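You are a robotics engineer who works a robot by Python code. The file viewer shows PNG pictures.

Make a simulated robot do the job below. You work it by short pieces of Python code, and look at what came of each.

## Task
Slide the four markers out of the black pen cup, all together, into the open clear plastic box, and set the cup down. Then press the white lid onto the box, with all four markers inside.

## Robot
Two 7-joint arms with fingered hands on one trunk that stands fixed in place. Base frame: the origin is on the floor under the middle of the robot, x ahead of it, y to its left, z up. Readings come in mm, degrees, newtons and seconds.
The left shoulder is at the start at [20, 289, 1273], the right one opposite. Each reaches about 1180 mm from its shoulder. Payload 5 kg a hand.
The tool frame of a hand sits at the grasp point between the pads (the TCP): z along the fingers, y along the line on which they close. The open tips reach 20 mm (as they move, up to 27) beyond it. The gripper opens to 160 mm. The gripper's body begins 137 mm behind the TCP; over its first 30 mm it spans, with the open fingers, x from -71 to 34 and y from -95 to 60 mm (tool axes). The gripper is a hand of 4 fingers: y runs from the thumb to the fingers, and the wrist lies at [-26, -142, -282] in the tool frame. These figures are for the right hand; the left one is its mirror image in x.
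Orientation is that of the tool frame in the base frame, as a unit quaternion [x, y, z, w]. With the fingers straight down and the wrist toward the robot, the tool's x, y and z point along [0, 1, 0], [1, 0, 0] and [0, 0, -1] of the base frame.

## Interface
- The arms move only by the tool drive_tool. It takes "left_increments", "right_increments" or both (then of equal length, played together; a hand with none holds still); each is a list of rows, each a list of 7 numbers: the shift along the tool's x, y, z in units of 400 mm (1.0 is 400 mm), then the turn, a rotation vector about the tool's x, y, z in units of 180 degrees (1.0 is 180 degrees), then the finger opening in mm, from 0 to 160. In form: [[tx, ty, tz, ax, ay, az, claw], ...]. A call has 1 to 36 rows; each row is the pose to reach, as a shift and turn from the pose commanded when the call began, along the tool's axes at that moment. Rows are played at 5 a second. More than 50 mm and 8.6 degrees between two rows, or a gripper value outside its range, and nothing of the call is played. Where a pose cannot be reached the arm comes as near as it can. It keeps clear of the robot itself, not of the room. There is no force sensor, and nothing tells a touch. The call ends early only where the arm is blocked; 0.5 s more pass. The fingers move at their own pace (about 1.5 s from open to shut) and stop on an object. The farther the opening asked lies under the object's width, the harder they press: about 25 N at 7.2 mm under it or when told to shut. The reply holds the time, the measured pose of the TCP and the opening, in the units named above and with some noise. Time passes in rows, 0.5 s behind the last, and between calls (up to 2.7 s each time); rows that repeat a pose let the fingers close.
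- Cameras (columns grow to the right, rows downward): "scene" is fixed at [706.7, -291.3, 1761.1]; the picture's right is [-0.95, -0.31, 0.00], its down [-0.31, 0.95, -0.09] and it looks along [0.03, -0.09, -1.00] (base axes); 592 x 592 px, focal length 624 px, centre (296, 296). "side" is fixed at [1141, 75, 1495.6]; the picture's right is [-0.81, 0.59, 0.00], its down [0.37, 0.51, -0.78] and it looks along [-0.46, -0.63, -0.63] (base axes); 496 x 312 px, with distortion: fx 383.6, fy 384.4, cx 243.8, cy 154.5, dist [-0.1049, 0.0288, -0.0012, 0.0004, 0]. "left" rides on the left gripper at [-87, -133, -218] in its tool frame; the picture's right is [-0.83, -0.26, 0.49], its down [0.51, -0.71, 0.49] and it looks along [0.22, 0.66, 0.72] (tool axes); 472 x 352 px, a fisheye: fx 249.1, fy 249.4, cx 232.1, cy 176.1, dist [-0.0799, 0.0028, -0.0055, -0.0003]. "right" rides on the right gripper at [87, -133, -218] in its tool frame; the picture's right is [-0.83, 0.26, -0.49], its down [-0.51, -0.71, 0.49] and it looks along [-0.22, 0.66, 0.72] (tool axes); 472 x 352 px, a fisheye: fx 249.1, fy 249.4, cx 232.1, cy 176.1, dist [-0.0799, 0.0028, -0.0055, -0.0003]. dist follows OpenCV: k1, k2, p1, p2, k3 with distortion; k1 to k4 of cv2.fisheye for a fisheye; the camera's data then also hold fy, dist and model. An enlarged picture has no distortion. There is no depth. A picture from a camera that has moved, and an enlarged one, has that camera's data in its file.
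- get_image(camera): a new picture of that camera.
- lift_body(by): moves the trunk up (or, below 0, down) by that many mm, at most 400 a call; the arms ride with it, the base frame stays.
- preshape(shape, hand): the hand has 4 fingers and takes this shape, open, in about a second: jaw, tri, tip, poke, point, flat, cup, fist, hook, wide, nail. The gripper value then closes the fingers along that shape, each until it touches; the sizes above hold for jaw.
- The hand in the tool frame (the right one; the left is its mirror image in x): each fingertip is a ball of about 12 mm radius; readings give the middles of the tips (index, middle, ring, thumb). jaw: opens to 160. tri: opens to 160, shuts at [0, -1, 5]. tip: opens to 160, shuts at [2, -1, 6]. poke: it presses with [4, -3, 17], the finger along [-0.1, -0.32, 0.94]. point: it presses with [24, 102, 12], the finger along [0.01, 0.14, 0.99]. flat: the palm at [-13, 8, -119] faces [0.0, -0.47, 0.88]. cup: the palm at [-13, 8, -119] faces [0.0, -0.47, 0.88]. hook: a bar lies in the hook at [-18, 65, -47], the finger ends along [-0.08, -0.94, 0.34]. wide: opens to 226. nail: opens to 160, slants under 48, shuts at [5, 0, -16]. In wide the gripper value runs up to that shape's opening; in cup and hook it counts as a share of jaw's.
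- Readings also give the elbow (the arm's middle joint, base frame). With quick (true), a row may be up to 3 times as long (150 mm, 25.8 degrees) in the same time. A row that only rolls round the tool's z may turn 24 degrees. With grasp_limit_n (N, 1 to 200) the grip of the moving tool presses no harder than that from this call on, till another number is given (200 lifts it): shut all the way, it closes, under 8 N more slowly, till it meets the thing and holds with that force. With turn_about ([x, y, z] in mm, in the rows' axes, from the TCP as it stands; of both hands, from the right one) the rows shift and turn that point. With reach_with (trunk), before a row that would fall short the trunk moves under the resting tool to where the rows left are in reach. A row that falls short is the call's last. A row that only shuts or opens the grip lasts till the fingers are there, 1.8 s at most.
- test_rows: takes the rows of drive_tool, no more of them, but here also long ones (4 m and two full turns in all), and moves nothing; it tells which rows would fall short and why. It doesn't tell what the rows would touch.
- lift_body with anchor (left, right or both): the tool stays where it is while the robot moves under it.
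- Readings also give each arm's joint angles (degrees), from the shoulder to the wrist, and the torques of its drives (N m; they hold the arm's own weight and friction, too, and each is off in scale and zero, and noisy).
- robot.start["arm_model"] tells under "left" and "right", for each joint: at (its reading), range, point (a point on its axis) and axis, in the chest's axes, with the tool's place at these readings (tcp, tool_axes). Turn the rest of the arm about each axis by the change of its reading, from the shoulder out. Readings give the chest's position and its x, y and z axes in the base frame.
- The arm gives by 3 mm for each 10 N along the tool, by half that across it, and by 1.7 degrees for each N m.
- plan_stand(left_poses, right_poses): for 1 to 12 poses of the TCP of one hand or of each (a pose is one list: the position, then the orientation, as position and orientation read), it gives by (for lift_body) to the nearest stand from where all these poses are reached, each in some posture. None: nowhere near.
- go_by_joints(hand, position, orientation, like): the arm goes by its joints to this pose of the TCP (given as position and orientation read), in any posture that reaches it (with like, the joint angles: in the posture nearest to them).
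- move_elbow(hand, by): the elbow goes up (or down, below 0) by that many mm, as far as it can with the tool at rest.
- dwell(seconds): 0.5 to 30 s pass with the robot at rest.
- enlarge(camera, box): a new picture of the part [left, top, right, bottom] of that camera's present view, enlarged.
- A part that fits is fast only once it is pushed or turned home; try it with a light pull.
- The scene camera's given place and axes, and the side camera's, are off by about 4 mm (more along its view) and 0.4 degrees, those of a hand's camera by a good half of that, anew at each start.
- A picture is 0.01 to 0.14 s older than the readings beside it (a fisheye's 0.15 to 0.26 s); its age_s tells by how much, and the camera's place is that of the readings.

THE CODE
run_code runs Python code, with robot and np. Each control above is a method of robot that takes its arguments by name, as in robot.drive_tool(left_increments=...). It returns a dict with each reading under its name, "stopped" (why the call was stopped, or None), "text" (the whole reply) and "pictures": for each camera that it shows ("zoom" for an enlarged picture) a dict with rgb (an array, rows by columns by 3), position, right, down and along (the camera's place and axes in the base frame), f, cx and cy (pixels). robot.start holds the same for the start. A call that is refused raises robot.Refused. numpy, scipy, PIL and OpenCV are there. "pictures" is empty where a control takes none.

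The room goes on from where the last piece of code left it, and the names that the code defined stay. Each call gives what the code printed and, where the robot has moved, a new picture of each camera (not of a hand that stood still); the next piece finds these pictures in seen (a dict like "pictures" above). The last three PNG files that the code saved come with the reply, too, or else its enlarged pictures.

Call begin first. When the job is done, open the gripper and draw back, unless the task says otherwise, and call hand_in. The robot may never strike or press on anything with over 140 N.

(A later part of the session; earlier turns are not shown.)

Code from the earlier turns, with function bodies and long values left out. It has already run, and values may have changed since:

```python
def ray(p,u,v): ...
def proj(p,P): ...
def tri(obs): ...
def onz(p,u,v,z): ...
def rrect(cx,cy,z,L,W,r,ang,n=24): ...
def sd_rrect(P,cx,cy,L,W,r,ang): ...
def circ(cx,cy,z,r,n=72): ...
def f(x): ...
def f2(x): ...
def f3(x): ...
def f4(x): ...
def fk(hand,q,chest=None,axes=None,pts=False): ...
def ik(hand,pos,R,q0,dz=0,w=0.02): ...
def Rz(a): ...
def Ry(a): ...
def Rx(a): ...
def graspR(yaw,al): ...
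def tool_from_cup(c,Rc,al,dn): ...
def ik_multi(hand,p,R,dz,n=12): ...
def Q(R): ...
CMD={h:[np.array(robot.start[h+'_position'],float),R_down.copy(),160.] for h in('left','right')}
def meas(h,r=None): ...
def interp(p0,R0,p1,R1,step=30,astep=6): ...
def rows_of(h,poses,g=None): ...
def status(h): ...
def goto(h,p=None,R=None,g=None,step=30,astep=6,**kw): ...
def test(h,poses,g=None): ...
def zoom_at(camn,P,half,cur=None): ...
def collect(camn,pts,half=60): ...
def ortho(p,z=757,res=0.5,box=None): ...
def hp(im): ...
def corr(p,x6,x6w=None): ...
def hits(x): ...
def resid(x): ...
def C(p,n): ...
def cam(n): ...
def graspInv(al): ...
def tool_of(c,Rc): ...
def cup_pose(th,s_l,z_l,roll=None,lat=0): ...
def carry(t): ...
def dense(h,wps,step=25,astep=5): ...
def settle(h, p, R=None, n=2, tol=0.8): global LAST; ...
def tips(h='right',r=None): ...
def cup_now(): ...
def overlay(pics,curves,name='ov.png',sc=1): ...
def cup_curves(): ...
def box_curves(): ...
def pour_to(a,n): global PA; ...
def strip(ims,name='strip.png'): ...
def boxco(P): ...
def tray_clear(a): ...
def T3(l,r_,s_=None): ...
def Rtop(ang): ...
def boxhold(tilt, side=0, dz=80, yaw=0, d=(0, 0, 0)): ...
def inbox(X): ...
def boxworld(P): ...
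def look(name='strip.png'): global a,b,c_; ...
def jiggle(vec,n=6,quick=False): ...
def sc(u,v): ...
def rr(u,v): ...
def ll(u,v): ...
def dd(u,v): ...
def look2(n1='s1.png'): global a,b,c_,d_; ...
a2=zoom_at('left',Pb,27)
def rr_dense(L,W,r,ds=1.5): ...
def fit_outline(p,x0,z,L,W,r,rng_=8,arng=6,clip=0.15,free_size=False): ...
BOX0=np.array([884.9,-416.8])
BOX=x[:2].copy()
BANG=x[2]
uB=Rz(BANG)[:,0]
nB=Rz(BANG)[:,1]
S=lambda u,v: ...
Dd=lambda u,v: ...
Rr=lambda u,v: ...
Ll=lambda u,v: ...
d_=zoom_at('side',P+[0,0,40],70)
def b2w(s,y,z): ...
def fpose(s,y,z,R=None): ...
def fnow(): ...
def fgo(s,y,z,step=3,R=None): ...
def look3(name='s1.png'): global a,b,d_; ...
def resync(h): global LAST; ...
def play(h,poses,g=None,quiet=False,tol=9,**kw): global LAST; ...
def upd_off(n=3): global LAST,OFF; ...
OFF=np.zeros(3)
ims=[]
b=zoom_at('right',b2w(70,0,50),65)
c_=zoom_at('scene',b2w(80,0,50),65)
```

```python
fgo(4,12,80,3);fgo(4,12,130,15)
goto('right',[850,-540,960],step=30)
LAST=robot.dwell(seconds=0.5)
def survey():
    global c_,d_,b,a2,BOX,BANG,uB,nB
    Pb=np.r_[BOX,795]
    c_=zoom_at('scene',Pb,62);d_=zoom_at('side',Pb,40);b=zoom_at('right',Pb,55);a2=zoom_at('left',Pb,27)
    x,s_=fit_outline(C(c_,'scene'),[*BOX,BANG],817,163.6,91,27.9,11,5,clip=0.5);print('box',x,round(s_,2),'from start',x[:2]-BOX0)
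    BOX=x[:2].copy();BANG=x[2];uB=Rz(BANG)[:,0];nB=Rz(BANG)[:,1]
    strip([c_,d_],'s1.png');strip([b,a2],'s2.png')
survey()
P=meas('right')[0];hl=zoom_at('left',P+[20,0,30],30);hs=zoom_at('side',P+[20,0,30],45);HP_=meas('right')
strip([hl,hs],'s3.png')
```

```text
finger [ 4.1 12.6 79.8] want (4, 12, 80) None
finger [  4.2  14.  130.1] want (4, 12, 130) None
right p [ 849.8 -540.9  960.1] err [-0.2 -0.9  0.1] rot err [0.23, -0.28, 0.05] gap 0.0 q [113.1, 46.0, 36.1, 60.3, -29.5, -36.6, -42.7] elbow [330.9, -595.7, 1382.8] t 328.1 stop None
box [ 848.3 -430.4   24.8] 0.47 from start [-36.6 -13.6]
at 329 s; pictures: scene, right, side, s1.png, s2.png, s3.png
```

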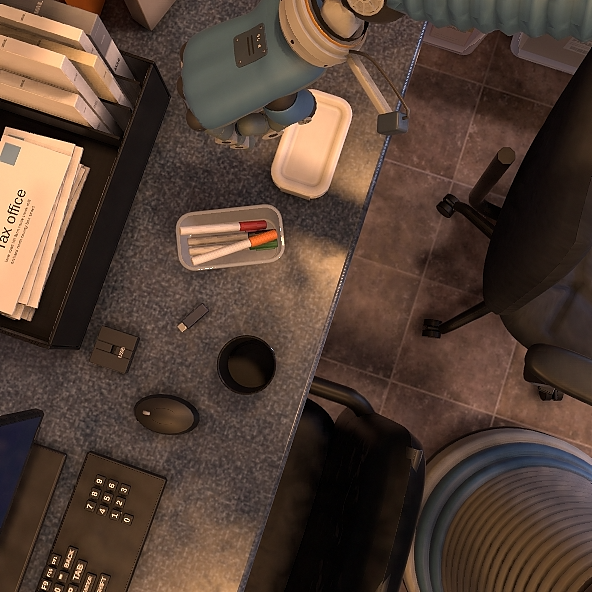

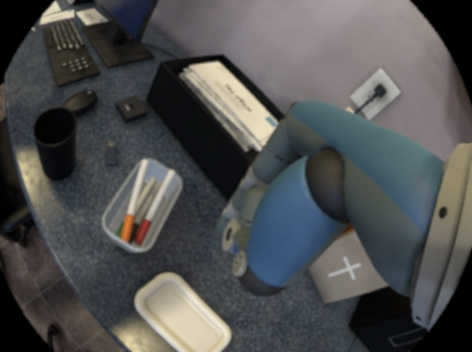

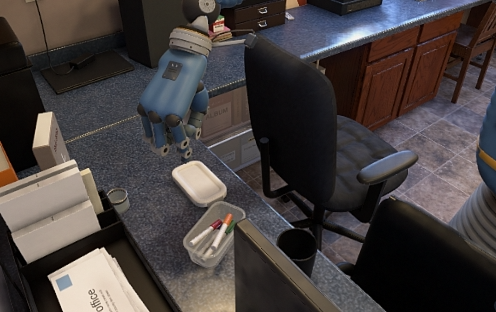

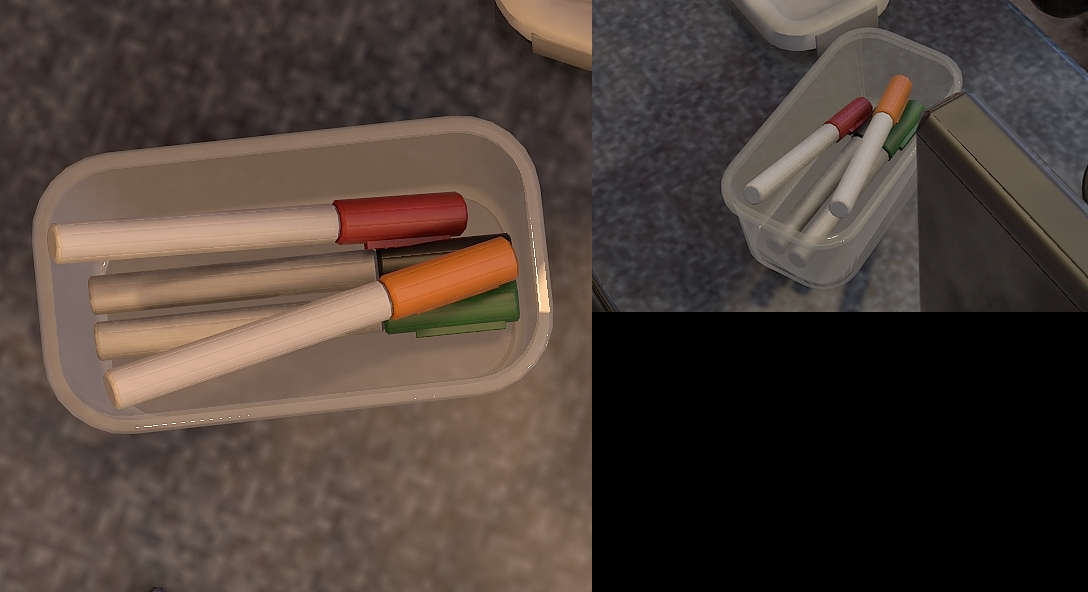

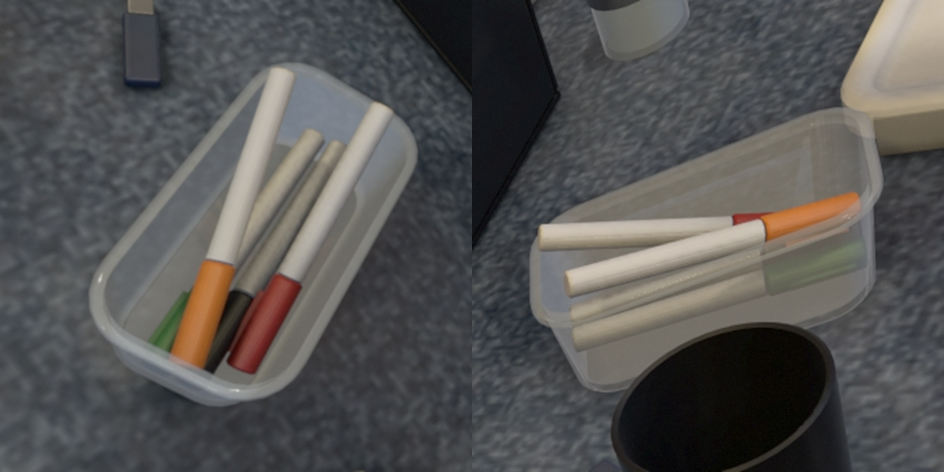

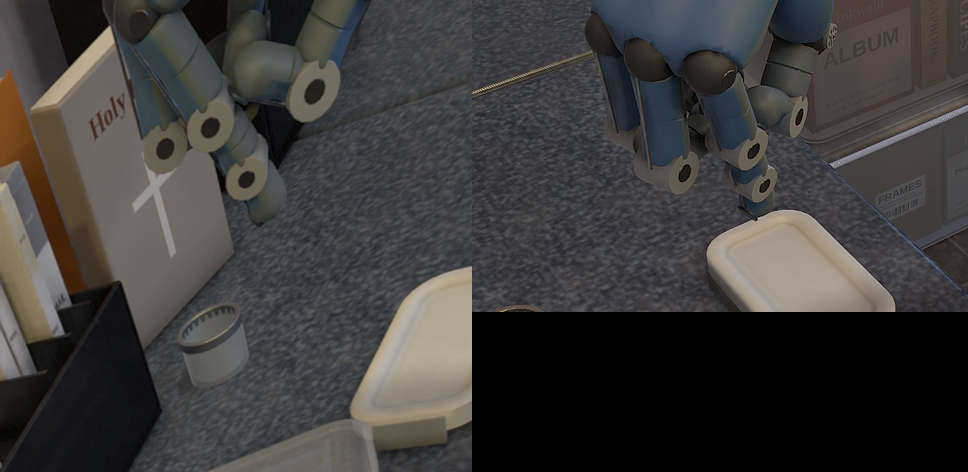

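```python
for n,o in [('R tail',[S(54,244),Dd(752,195),Rr(381,108),Ll(541,237)]),('K tail',[S(92,294),Dd(773,244),Rr(338,145),Ll(573,313)]),('O tail',[S(114,390),Dd(839,208),Rr(283,72),Ll(570,284)]),('G tail',[S(97,342),Dd(797,260),Rr(313,134),Ll(576,339)]),
 ('R j',[S(336,222),Dd(833,128),Rr(286,281)]),('K j',[S(378,268),Rr(238,294)]),('O j',[S(385,298),Dd(884,116),Rr(217,265),Ll(763,230)]),('G j',[S(385,315),Dd(890,148),Ll(767,275)]),
 ('R tip',[S(462,212),Dd(864,104),Rr(243,364)]),('O tip',[S(510,257),Dd(902,82),Ll(857,202)]),('G tip',[S(515,302),Dd(918,106),Ll(862,250)])]:
    X,res=tri(o);print(n,boxco(X),np.abs(res).max().round(1))
for n,l,d in [('idx DIP',(246,180),(765,186)),('idx PIP',(209,127),(755,150)),('mid PIP',(165,149),(685,173)),('thumb IP',(314,92),(799,116))]:
    X,res=tri([(C(hl,'left'),*l),(C(hs,'side'),d[0]-472,d[1])]);print(n,HP_[1].T@(X-HP_[0]),np.abs(res).max().round(1))
```

```text
R tail [ 8.8 16.2 70.2] 0.7
K tail [12.6  7.6 26.1] 0.9
O tail [ 23.  -32.8  72.6] 0.7
G tail [12.2 -7.8 21.6] 0.5
R j [97.1 21.2 32.4] 1.0
K j [107.6   6.5  17. ] 0.6
O j [110.6  -8.2  45.9] 1.1
G j [107.8 -11.9  23. ] 1.8
R tip [136.3  23.8  15.4] 1.5
O tip [150.9   2.4  34.2] 0.5
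G tip [150.4  -9.5  16.9] 1.0
idx DIP [ 20.5  11.  -17.5] 0.2
idx PIP [ 26.8  24.5 -57.1] 0.2
mid PIP [ -5.4  53.1 -47.5] 0.2
thumb IP [ 19.  -33.8 -42.6] 0.4
at 329 s; pictures: none, as the robot has not moved
```

```python
RP=Rtop(BANG+90)
goto('right',*fpose(29,-56,130));upd_off()
fgo(29,-56,90,10);fgo(29,-56,78,4)
ims=[]
for s_,y_,z_ in [(28,-44,77),(27,-36,76),(26,-29,75)]:
    fgo(s_,y_,z_,2);ims.append(zoom_at('side',b2w(70,0,45),40))
strip(ims,'s1.png')
b=zoom_at('right',b2w(70,0,50),65);a=zoom_at('left',b2w(80,0,40),28);strip([b,a],'s2.png')
```

```text
right p [ 874.8 -363.8  894.8] err [-0.4 -1.   0.4] rot err [-0.25, 0.03, -0.17] gap 0.0 q [111.8, 31.0, 28.8, 68.8, -29.9, -20.2, -25.8] elbow [394.2, -505.8, 1394.7] t 330.4 stop None
OFF [ 0.4  1.1 -0.1]
finger [ 27.1 -57.   89.7] want (29, -56, 90) None
finger [ 26.6 -56.4  77.1] want (29, -56, 78) None
finger [ 27.1 -44.6  77.3] want (28, -44, 77) None
finger [ 25.4 -36.6  76.7] want (27, -36, 76) None
finger [ 26.9 -30.7  76.3] want (26, -29, 75) None
at 339 s; pictures: scene, right, side, s1.png, s2.png
```

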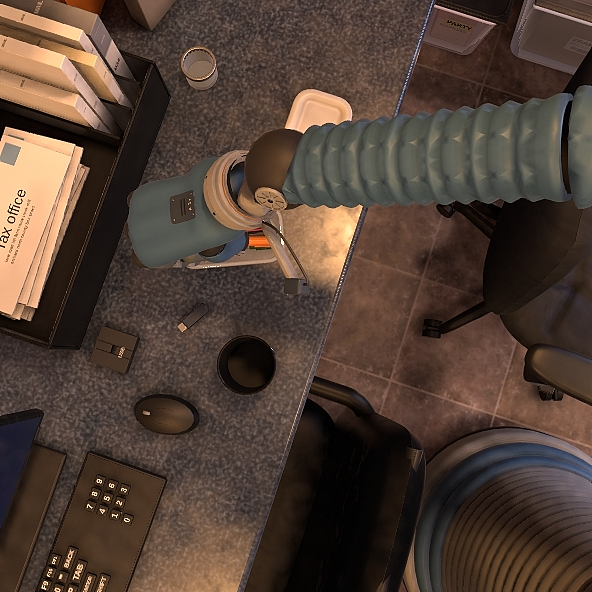

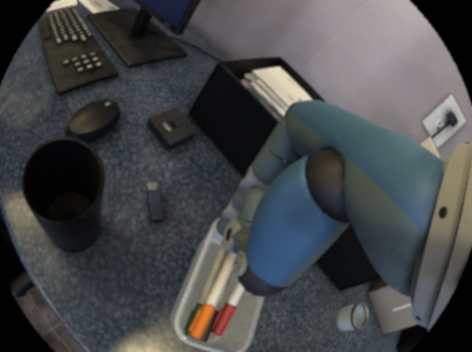

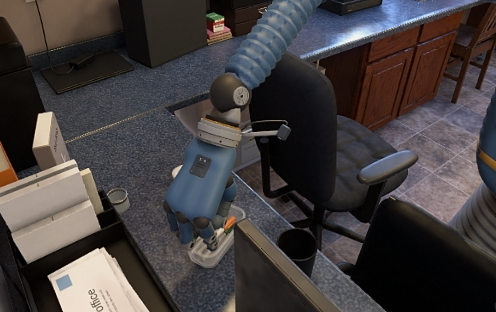

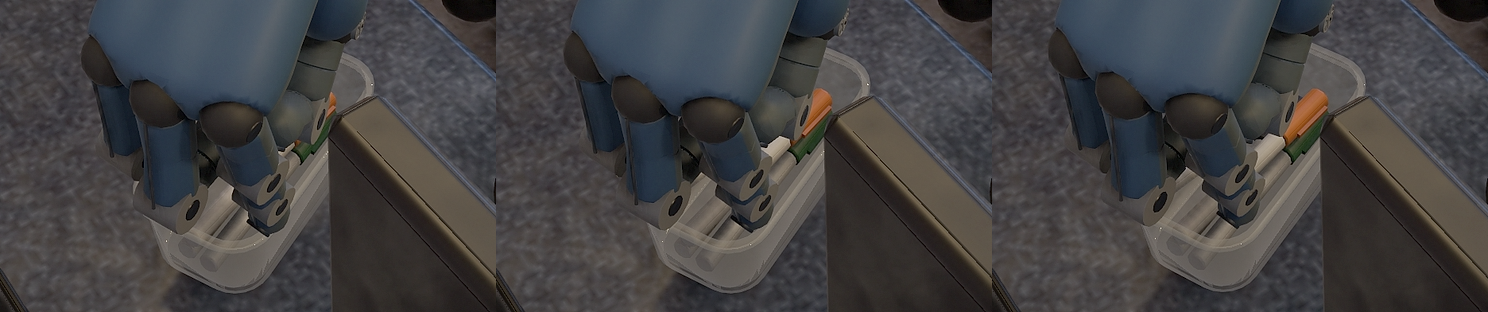

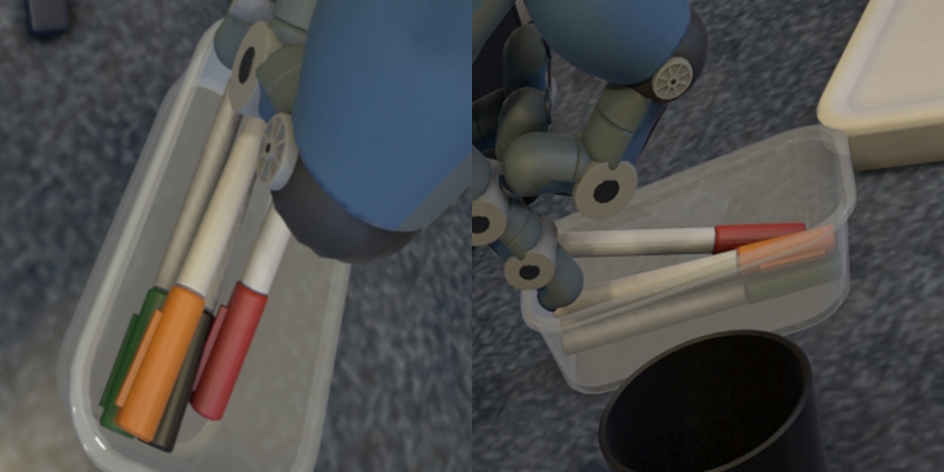

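```python
def away():
    p=fnow();fgo(p[0],p[1],135,12);goto('right',[850,-540,960],RP,step=30,quiet=True);robot.dwell(seconds=0.5)
away();survey()
```

```text
finger [ 26.2 -31.2 135.7] want (np.float64(26.92270255460847), np.float64(-30.737050804337173), 135) None
box [ 848.8 -431.7   23.5] 0.46 from start [-36.1 -14.9]
at 343 s; pictures: scene, right, side, s1.png, s2.png
```

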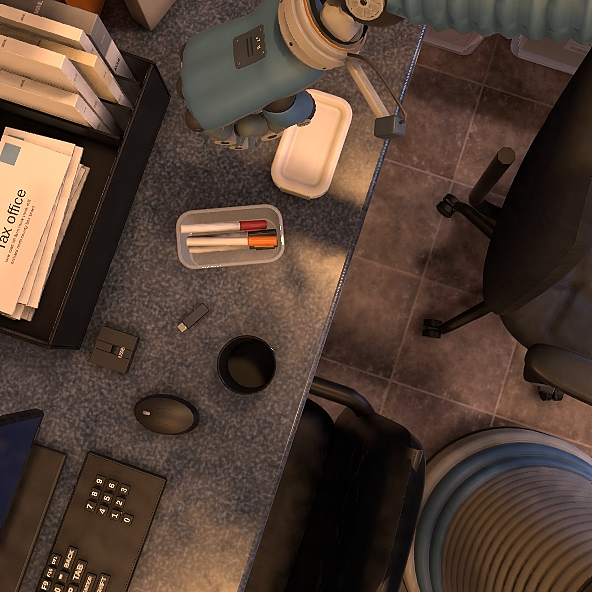

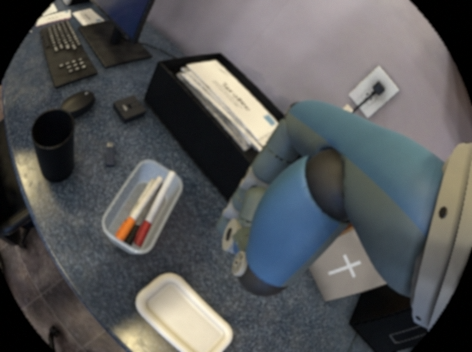

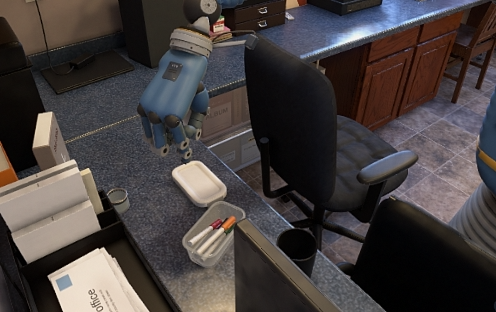

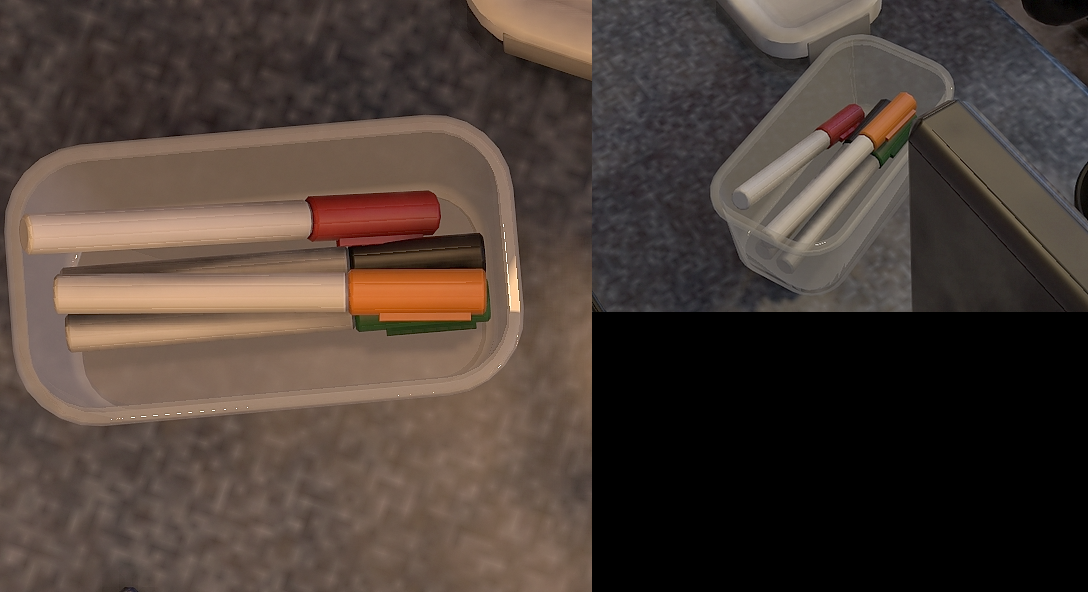

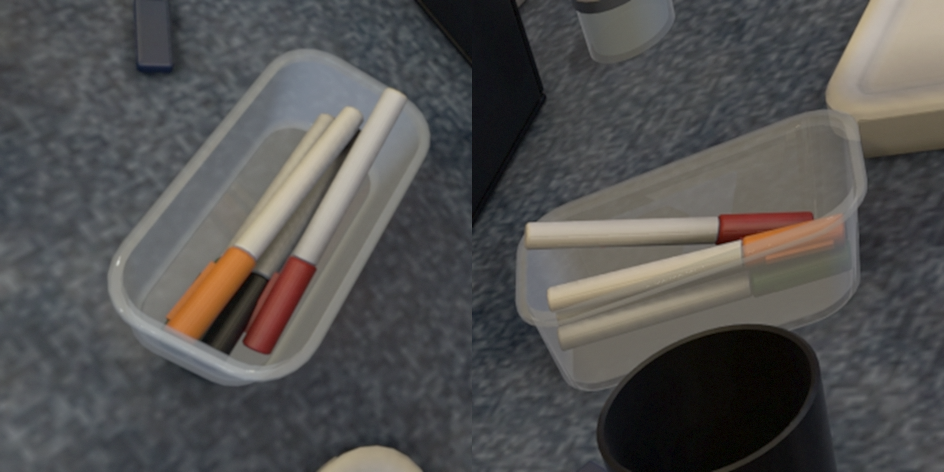

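```python
def T(lst):
    out={}
    for n,o in lst:
        X,res=tri(o);out[n]=boxco(X);print(n,out[n],np.abs(res).max().round(1))
    return out
m=T([('R tail',[S(27,233),Dd(740,200),Rr(396,95),Ll(527,236)]),('O tail',[S(57,294),Dd(768,239),Rr(354,112),Ll(551,299)]),
 ('R j',[S(309,219),Dd(824,137),Rr(300,263)]),('O j',[S(349,292),Dd(867,141),Rr(241,255),Ll(743,251)]),
 ('R tip',[S(435,211),Dd(855,111),Rr(257,345)]),('O tip',[S(484,291),Dd(907,100),Ll(843,224)]),('K j',[S(349,259),Rr(256,277)]),('K tip',[S(482,251),Rr(217,346)])])
```

```text
R tail [ 8.8 16.4 70. ] 1.0
O tail [12.1  2.1 40. ] 0.6
R j [96.6 20.8 31.2] 0.8
O j [106.7  -4.6  33.1] 1.5
R tip [136.1  23.6  15.6] 0.9
O tip [150.1  -7.7  31.2] 1.0
K j [108.    7.6  19.9] 1.2
K tip [150.    7.2  31.6] 2.2
at 343 s; pictures: none, as the robot has not moved
```

```python
RP=Rtop(BANG+90)
goto('right',*fpose(26,-8,130));upd_off()
fgo(26,-8,80,10);fgo(26,-7,62,4)
ims=[];imr=[]
for w in [(26,6,62),(27,14,66),(29,21,72)]:
    fgo(*w,2);ims.append(zoom_at('left',b2w(70,10,50),29));imr.append(zoom_at('right',b2w(80,10,50),65))
strip(ims,'s1.png');strip(imr,'s2.png')
```

```text
right p [ 899.3 -407.6  894. ] err [-0.4 -1.2  1. ] rot err [-0.35, 0.09, -0.23] gap 0.0 q [107.3, 32.5, 33.1, 59.6, -28.2, -25.9, -30.9] elbow [400.8, -513.6, 1362.5] t 344.4 stop None
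OFF [-0.3  0.2  0.2]
finger [25.8 -8.4 79.1] want (26, -8, 80) None
finger [26.9 -6.5 61.1] want (26, -7, 62) None
finger [26.2  5.7 61.8] want (26, 6, 62) None
finger [27.2 14.3 65.1] want (27, 14, 66) None
finger [29.4 22.1 72. ] want (29, 21, 72) None
at 353 s; pictures: scene, right, side, s1.png, s2.png
```

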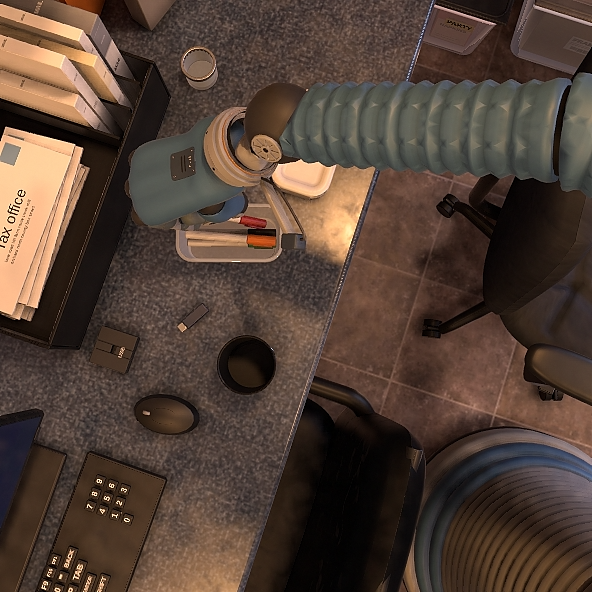

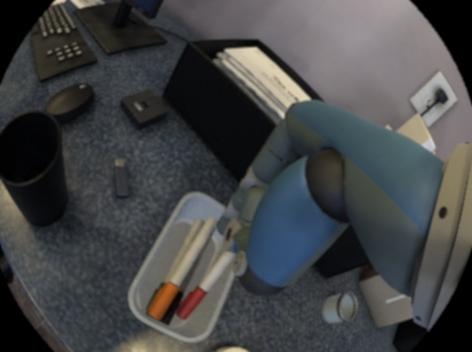

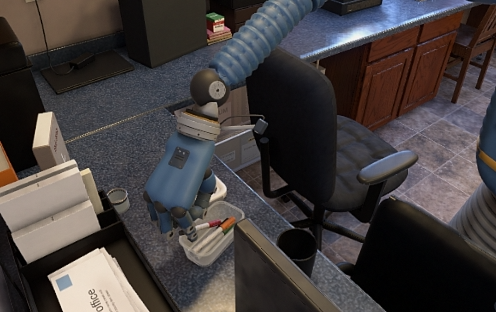

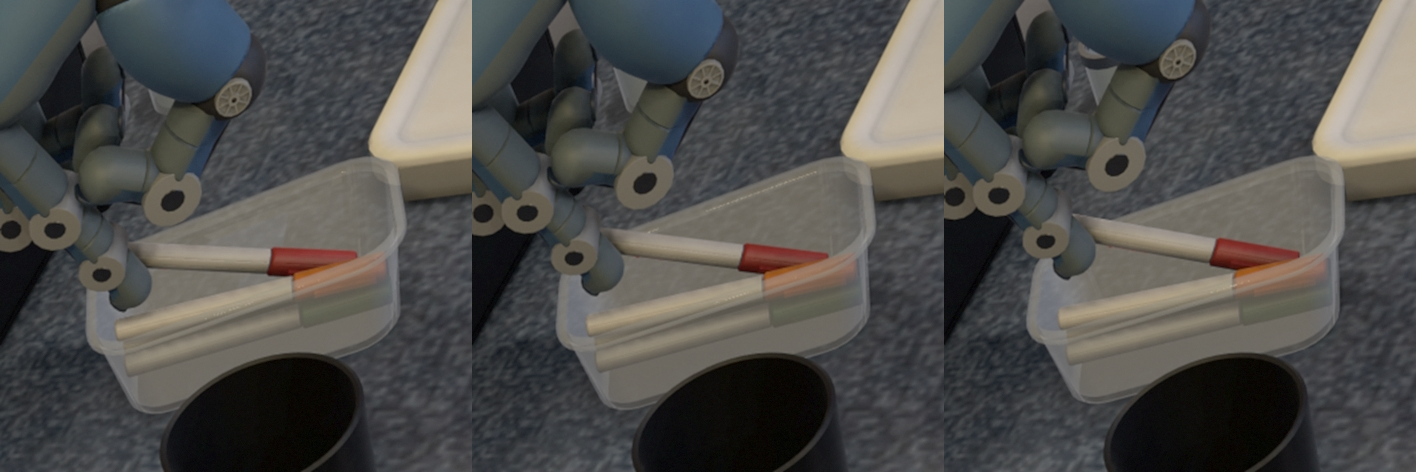

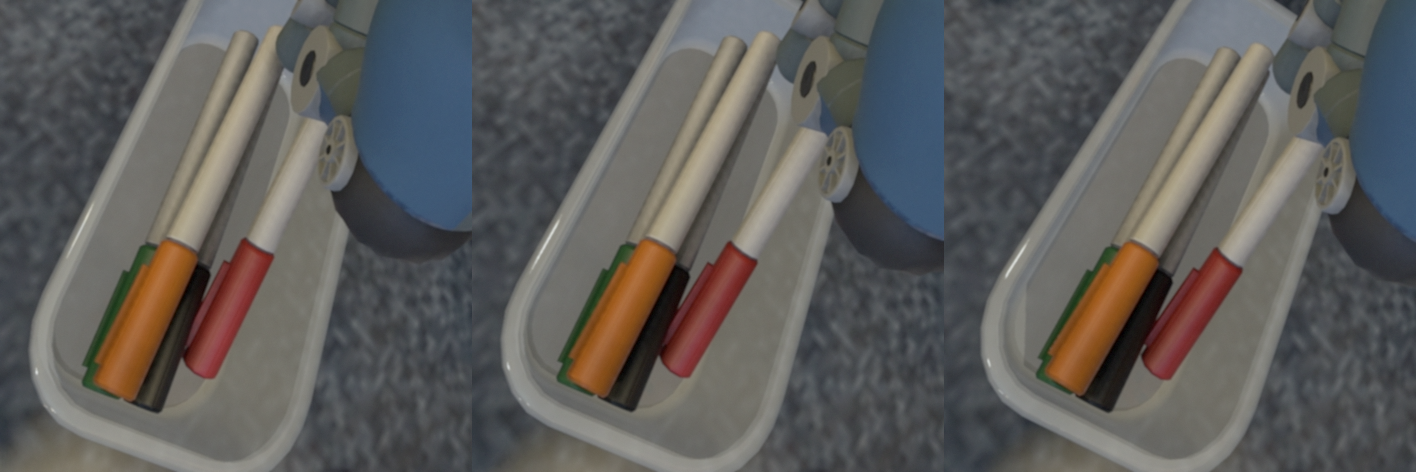

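```python
fgo(29,16,72,3);away();survey()
```

```text
finger [29.4 16.4 73.4] want (29, 16, 72) None
finger [ 28.   16.4 134.9] want (np.float64(29.44883657005373), np.float64(16.408834998960106), 135) None
box [ 852.  -436.9   18.1] 0.46 from start [-32.9 -20.1]
at 359 s; pictures: scene, right, side, s1.png, s2.png
```

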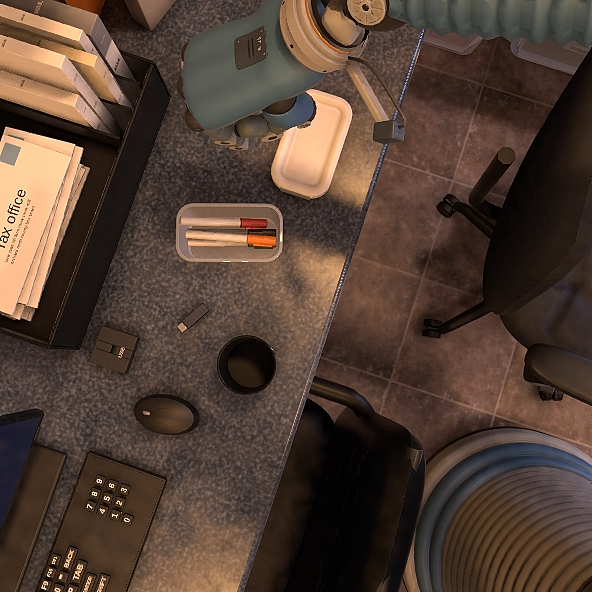

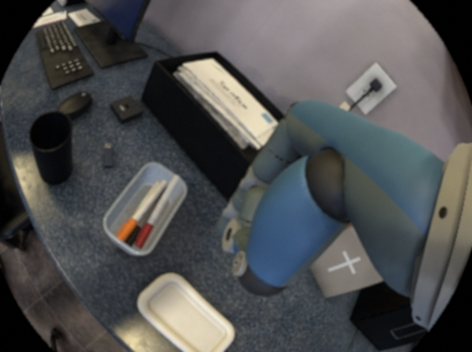

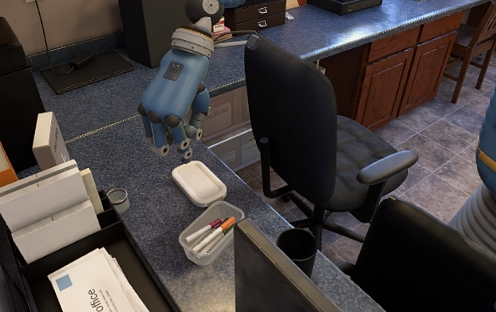

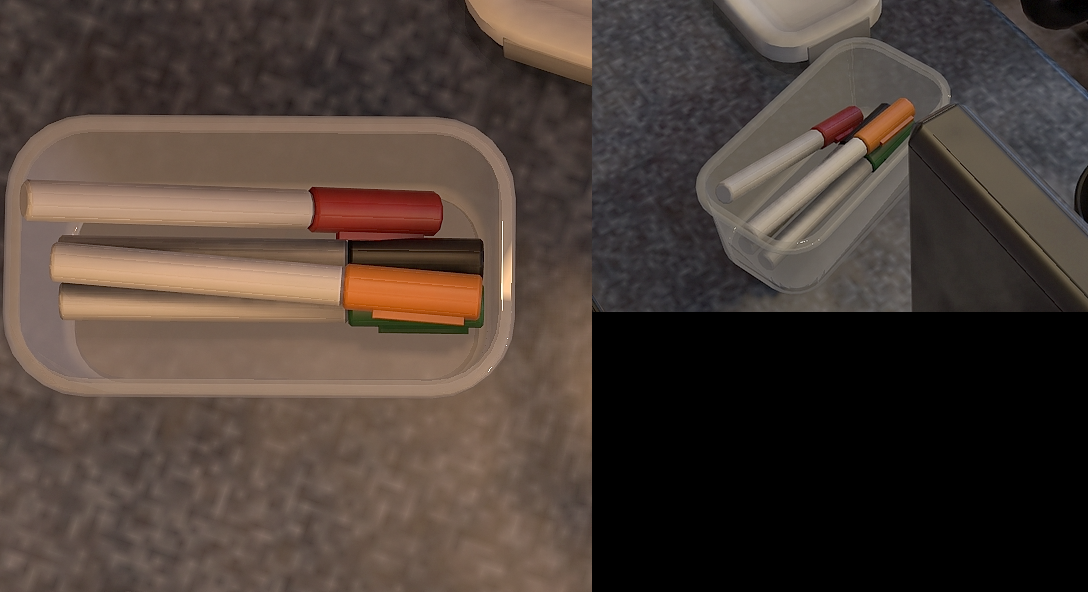

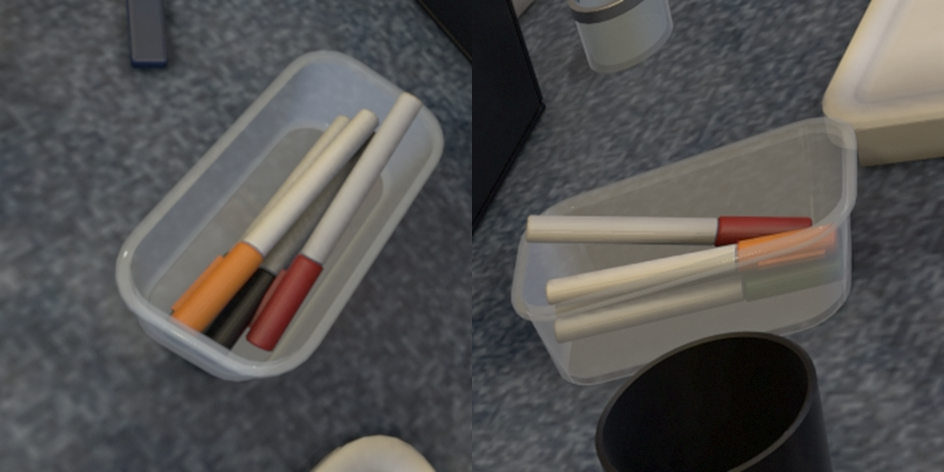

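```python
def line3(obs):
    # obs: list of (cam,(u1,v1),(u2,v2)) -> line as intersection of planes
    N=[];d=[]
    for p,A,B in obs:
        o,r1=ray(p,*A);_,r2=ray(p,*B);n=np.cross(r1,r2);n/=np.linalg.norm(n);N.append(n);d.append(n@o)
    N=np.array(N);dirn=np.linalg.svd(N)[2][-1];P=np.linalg.lstsq(np.vstack([N,dirn]),np.r_[d,dirn@np.r_[BOX,800]],rcond=None)[0]
    return P,dirn
Bsave=(BOX.copy(),BANG);BOX=np.array([848.8,-431.7]);BANG=23.5
for i,(l1,l2,r1,r2) in enumerate([((150,254),(357,266),(312,128),(200,370)),((620-472,242),(828-472,266),(810-472,135),(674-472,370)),((1100-944,231),(1298-944,264),(1305-944,145),(1156-944,370))]):
    P,dn=line3([(C(ims[i],'left'),l1,l2),(C(imr[i],'right'),r1,r2)])
    A=boxco(P);B=boxco(P+dn);dv=B-A
    print(i,[A+dv*(s_-A[0])/dv[0] for s_ in (136,97,26,12)])
BOX,BANG=Bsave
m=T([('R tail',[S(26,200),Dd(724,192),Rr(411,99),Ll(529,229)]),('R j',[S(312,209),Dd(818,137),Rr(307,263)]),('R tip',[S(438,214),Dd(853,113),Rr(261,342)])])
```

```text
0 [array([136. ,  29.8,   3.6]), array([97. , 28.3, 25.4]), array([26. , 25.6, 65.2]), array([12., 25., 73.])]
1 [array([136. ,  28.2,   4.5]), array([97. , 31.3, 26.1]), array([26. , 36.8, 65.5]), array([12. , 37.8, 73.3])]
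2 [array([136. ,  30.2,   4.2]), array([97. , 36. , 26.7]), array([26. , 46.5, 67.6]), array([12. , 48.6, 75.7])]
R tail [ 8.4 15.1 69.7] 1.4
R j [96.4 20.9 31.5] 0.3
R tip [135.4  24.1  16. ] 1.8
at 359 s; pictures: none, as the robot has not moved
```

```python
RP=Rtop(BANG+90)
goto('right',*fpose(42,17.3,125));upd_off()
fgo(42,17.3,85,10);upd_off()
fgo(42,17.3,77,2)
ims=[zoom_at('left',b2w(70,10,50),27)];imr=[zoom_at('right',b2w(80,10,50),60)]
fgo(41.5,17.3,73.8,1)
ims.append(zoom_at('left',b2w(70,10,50),27));imr.append(zoom_at('right',b2w(80,10,50),60))
fgo(34,17,77,1.5)
ims.append(zoom_at('left',b2w(70,10,50),27));imr.append(zoom_at('right',b2w(80,10,50),60))
strip(ims,'s1.png');strip(imr,'s2.png')
```

```text
right p [ 897.9 -446.6  888.8] err [ 1.  -0.3  0.5] rot err [-0.16, -0.03, 0.17] gap 0.0 q [108.2, 34.1, 30.5, 60.0, -28.5, -24.1, -27.4] elbow [393.3, -525.0, 1366.5] t 361.0 stop None
OFF [-1.   0.5 -0.2]
finger [43.7 16.6 85.4] want (42, 17.3, 85) None
OFF [ 0.8  0.4 -0.6]
finger [40.6 16.9 80.1] want (42, 17.3, 77) None
finger [40.5 17.4 78.6] want (41.5, 17.3, 73.8) None
finger [32.5 17.2 76.2] want (34, 17, 77) None
at 371 s; pictures: scene, right, side, s1.png, s2.png
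```

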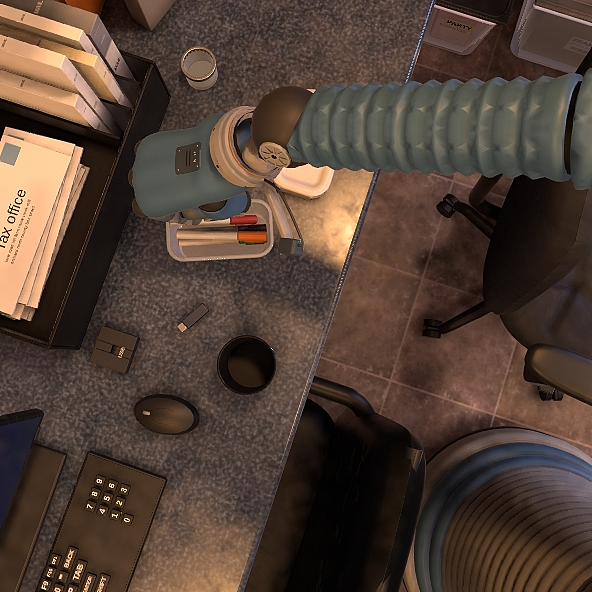

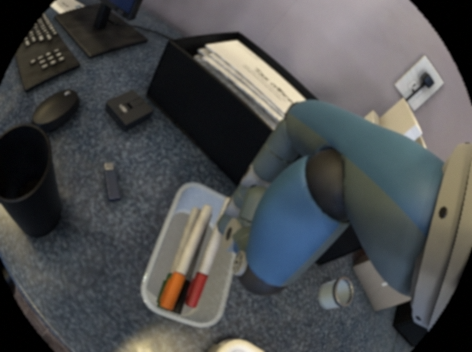

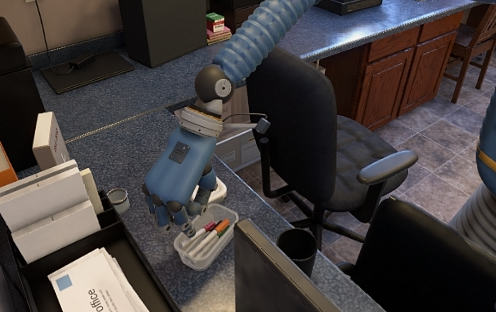

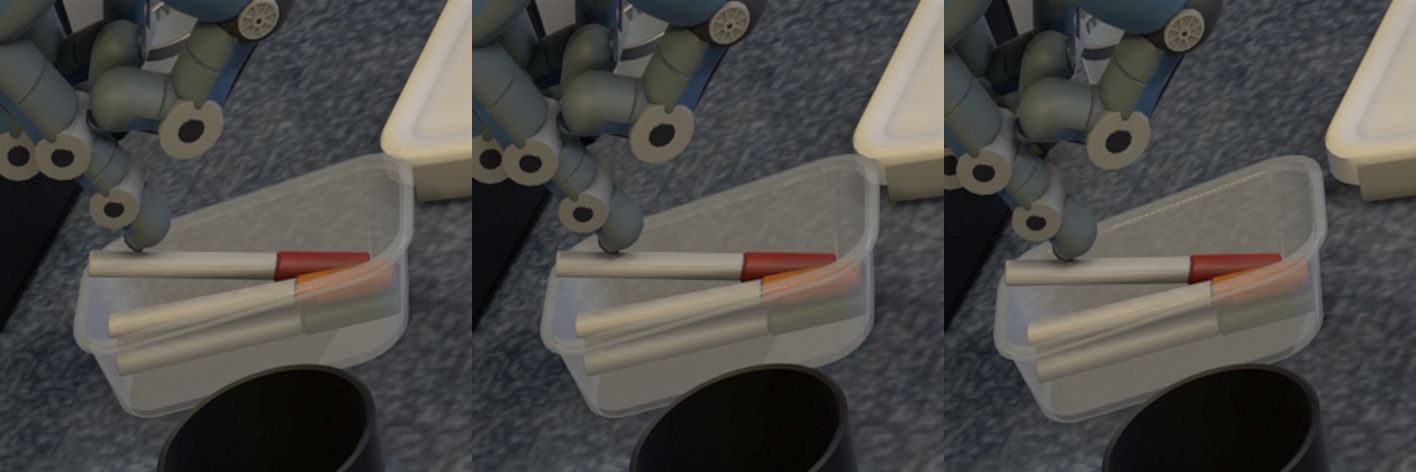

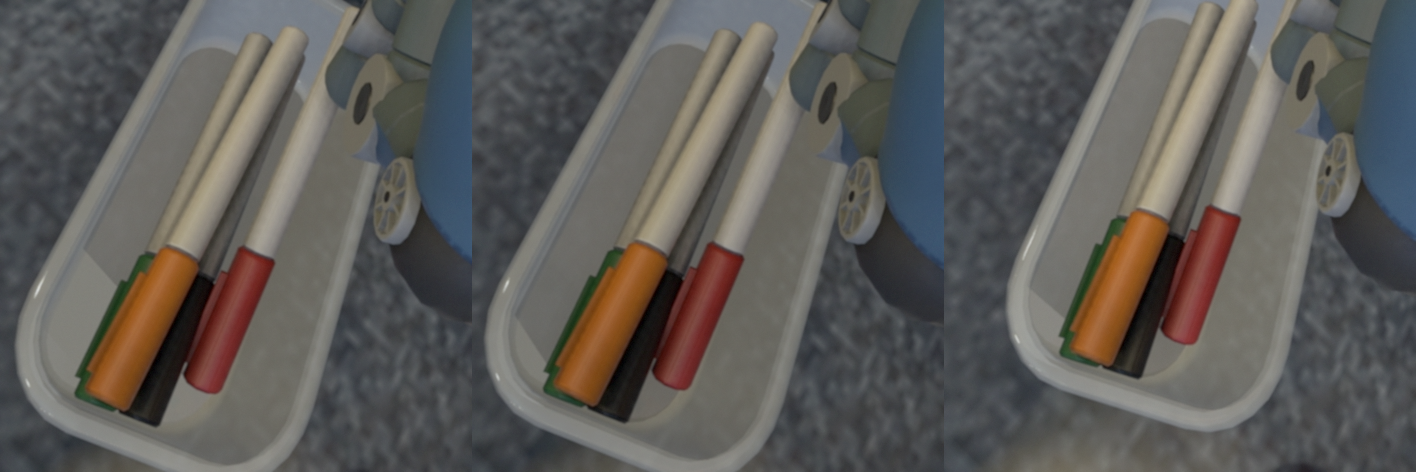

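```python
fgo(36,17,90,4);away()
BOX=BOX+[12,4];survey()
LAST=robot.preshape(shape='jaw',hand='right');CMD['right'][2]=160.
LAST=robot.dwell(seconds=1);print(LAST['right_fingertips'],LAST['right_finger_gap'])
```

```text
finger [36.1 18.2 89.2] want (36, 17, 90) None
finger [ 35.2  19.3 134.7] want (np.float64(36.116522949962075), np.float64(18.20728848911825), 135) None
box [ 867.3 -435.9   21.6] 0.45 from start [-17.6 -19.1]
[[10.6, 91.5, 4.8], [-19.5, 91.8, 6.6], [-48.1, 91.7, -0.4], [1.1, -93.4, 3.1]] 153.3
at 377 s; pictures: scene, right, side, s1.png, s2.png
```

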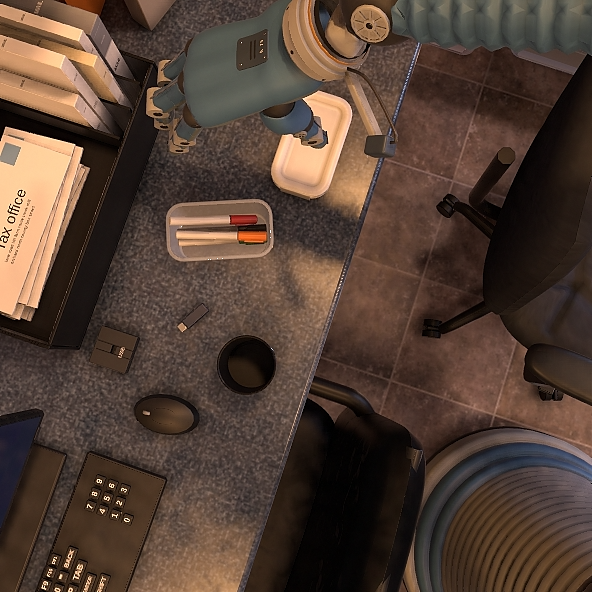

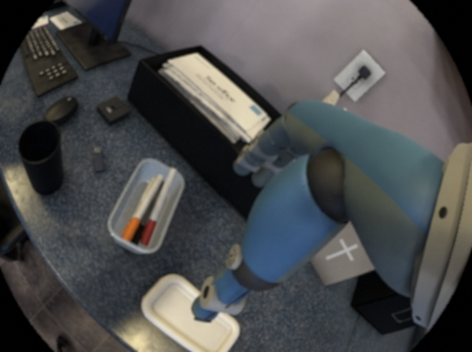

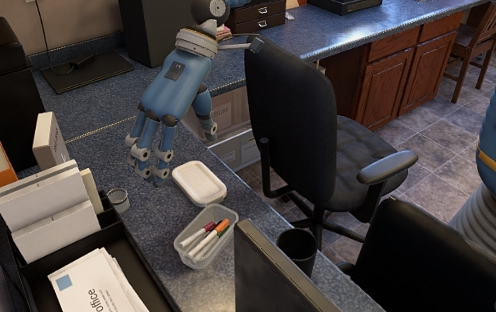

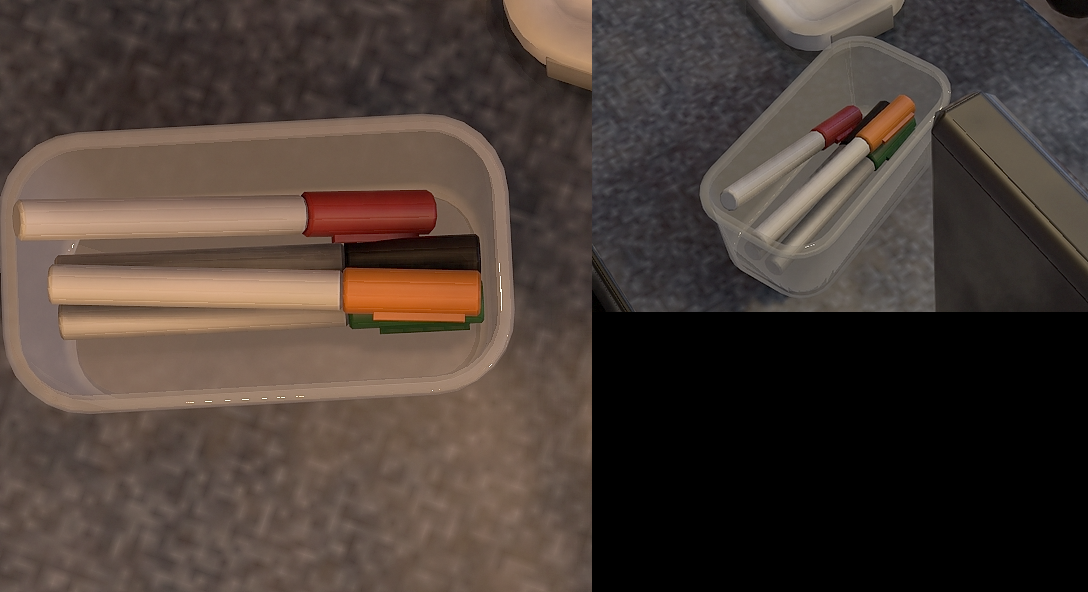

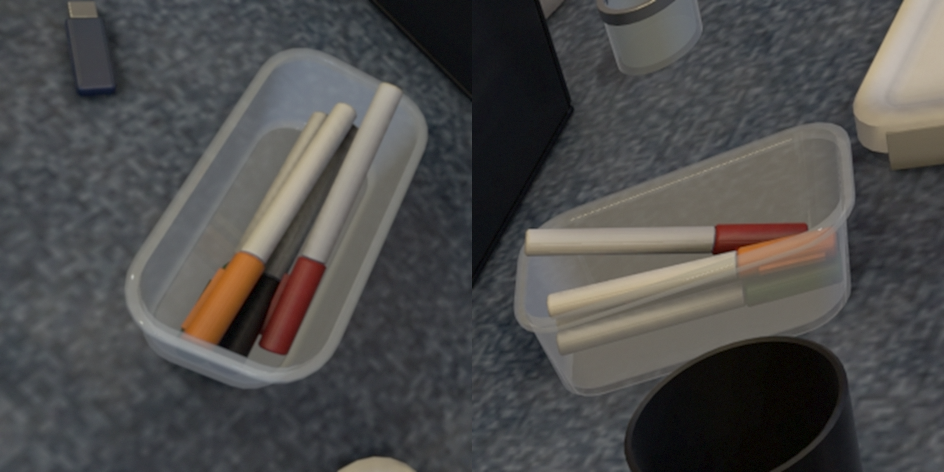

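```python
pB=np.r_[BOX,0]+uB*10
B_cmd=pB+[0,0,808]+OFF
D7=np.r_[815,-460,0]-np.r_[B_cmd[:2],0];YW=88
wp=[boxhold(0,0,120),boxhold(0,0,0),boxhold(0,0,120),boxhold(0,0,140,yaw=YW/2,d=D7),boxhold(0,0,140,yaw=YW,d=D7),boxhold(-35,0,140,yaw=YW,d=D7),boxhold(-70,0,140,yaw=YW,d=D7)]
r=test('right',wp)
if 'every row' in r['text']:
    goto('right',*boxhold(0,0,110),g=125);upd_off()
    B_cmd=pB+[0,0,808]+OFF
    goto('right',*boxhold(0,0,0),step=15)
    p,R,_=CMD['right']
    play('right',[(p,R,g) for g in (110,100,95,91,87,83,80,77,73,73)],grasp_limit_n=18)
    B_pose=meas('right');print(LAST['right_fingertips'])
    goto('right',*boxhold(0,0,30),step=6)
    look2()
```

```text
every row is in reach
right fingertips at the last pose, as now bent (base frame): [[902.0, -430.0, 935.0], [906.0, -441.0, 963.0], [907.0, -445.0, 993.0], [727.0, -494.0, 946.0]]
right p [ 876.9 -432.7  917.5] err [-0.4 -0.9  0.1] rot err [0.13, -0.09, 0.01] gap 127.3 q [109.0, -15.9, -34.0, 62.0, 2.6, -39.2, 73.2] elbow [440.6, -185.6, 1394.0] t 384.0 stop None
OFF [-0.3  0.8  0.4]
right p [ 875.8 -432.5  808. ] err [-0.5 -1.  -0.4] rot err [0.13, -0.09, 0.01] gap 127.3 q [98.4, -15.0, -36.1, 56.4, 2.6, -35.8, 78.3] elbow [456.5, -194.3, 1315.8] t 387.7 stop None
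right p [ 875.9 -432.5  807.6] err [-0.4 -1.  -0.8] rot err [0.13, -0.09, 0.01] gap 76.8 q [98.3, -15.1, -36.1, 56.5, 2.6, -35.8, 78.4] elbow [456.5, -194.3, 1315.8] t 392.7 stop None
[[9.7, 49.7, 6.2], [-18.3, 51.3, 6.0], [-47.8, 52.6, -0.1], [0.3, -50.8, 3.9]]
right p [ 876.4 -431.5  837.9] err [ 0.1 -0.  -0.5] rot err [0.13, -0.09, 0.01] gap 76.8 q [101.6, -15.6, -35.5, 58.9, 2.7, -36.2, 76.9] elbow [454.3, -190.2, 1337.6] t 394.2 stop None
at 394 s; pictures: scene, right, side, s1.png
```

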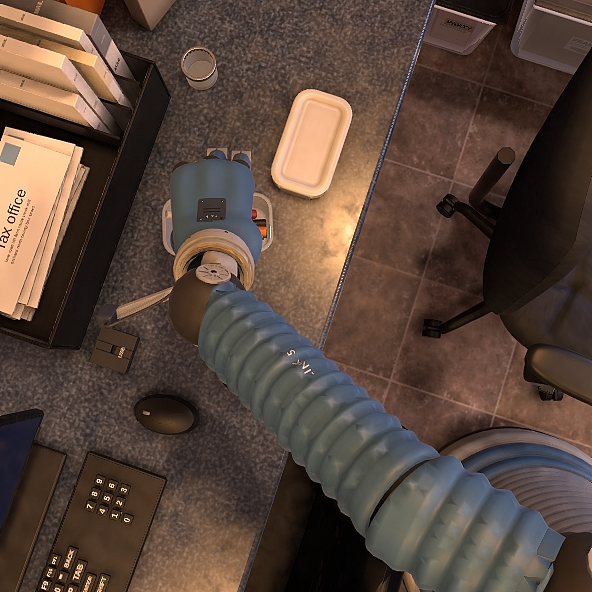

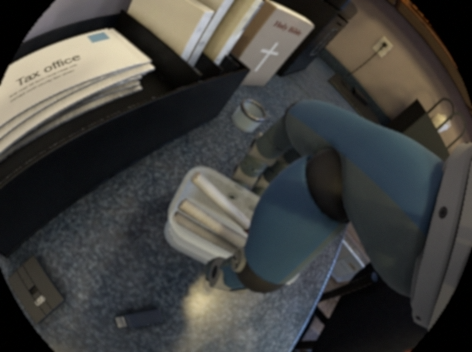

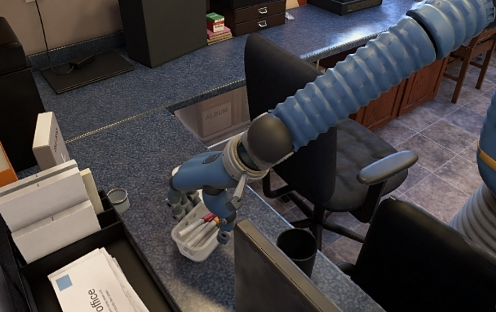

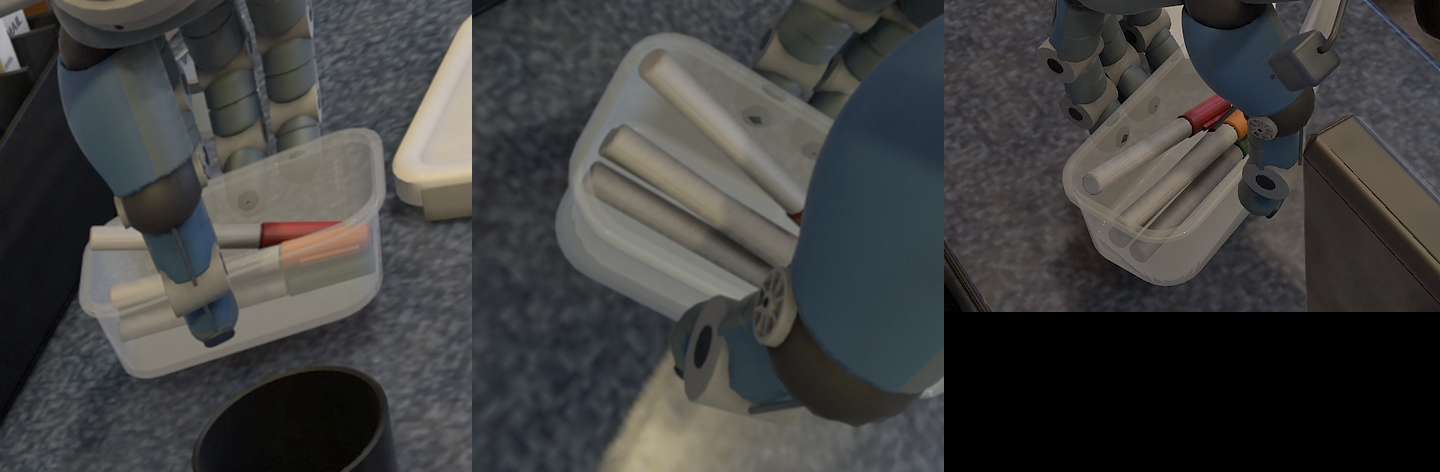

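```python
def rz(): return robot.enlarge(camera='right',box=[140,125,290,275])['pictures']['zoom']
play('right',dense('right',[boxhold(0,0,120),boxhold(0,0,140,yaw=YW/2,d=D7),boxhold(0,0,140,yaw=YW,d=D7),boxhold(-25,0,140,yaw=YW,d=D7)],astep=6))
ims=[rz()]
for t in (-38,-45):
    goto('right',*boxhold(t,0,140,yaw=YW,d=D7),astep=2);LAST=robot.dwell(seconds=0.5);ims.append(rz())
strip(ims,'s1.png')
```

```text
right p [ 813.7 -459.6  947.2] err [-0.2  0.  -1.2] rot err [0.32, -0.03, -0.36] gap 76.7 q [129.6, 3.6, -13.2, 94.8, -36.3, 11.5, 3.0] elbow [382.3, -324.1, 1536.1] t 399.7 stop None
right p [ 812.9 -459.7  948.2] err [-1.  -0.1 -0.2] rot err [-0.29, -0.09, 0.1] gap 76.8 q [123.0, -17.2, -27.4, 99.7, -20.3, 21.9, 1.9] elbow [400.7, -172.0, 1487.9] t 402.3 stop None
right p [ 813.9 -458.7  948.3] err [-0.   0.9 -0.1] rot err [0.08, 0.22, 0.1] gap 76.8 q [119.8, -23.3, -30.5, 101.0, -6.8, 23.9, -7.7] elbow [397.7, -126.6, 1460.2] t 404.1 stop None
at 405 s; pictures: scene, right, side, s1.png
```

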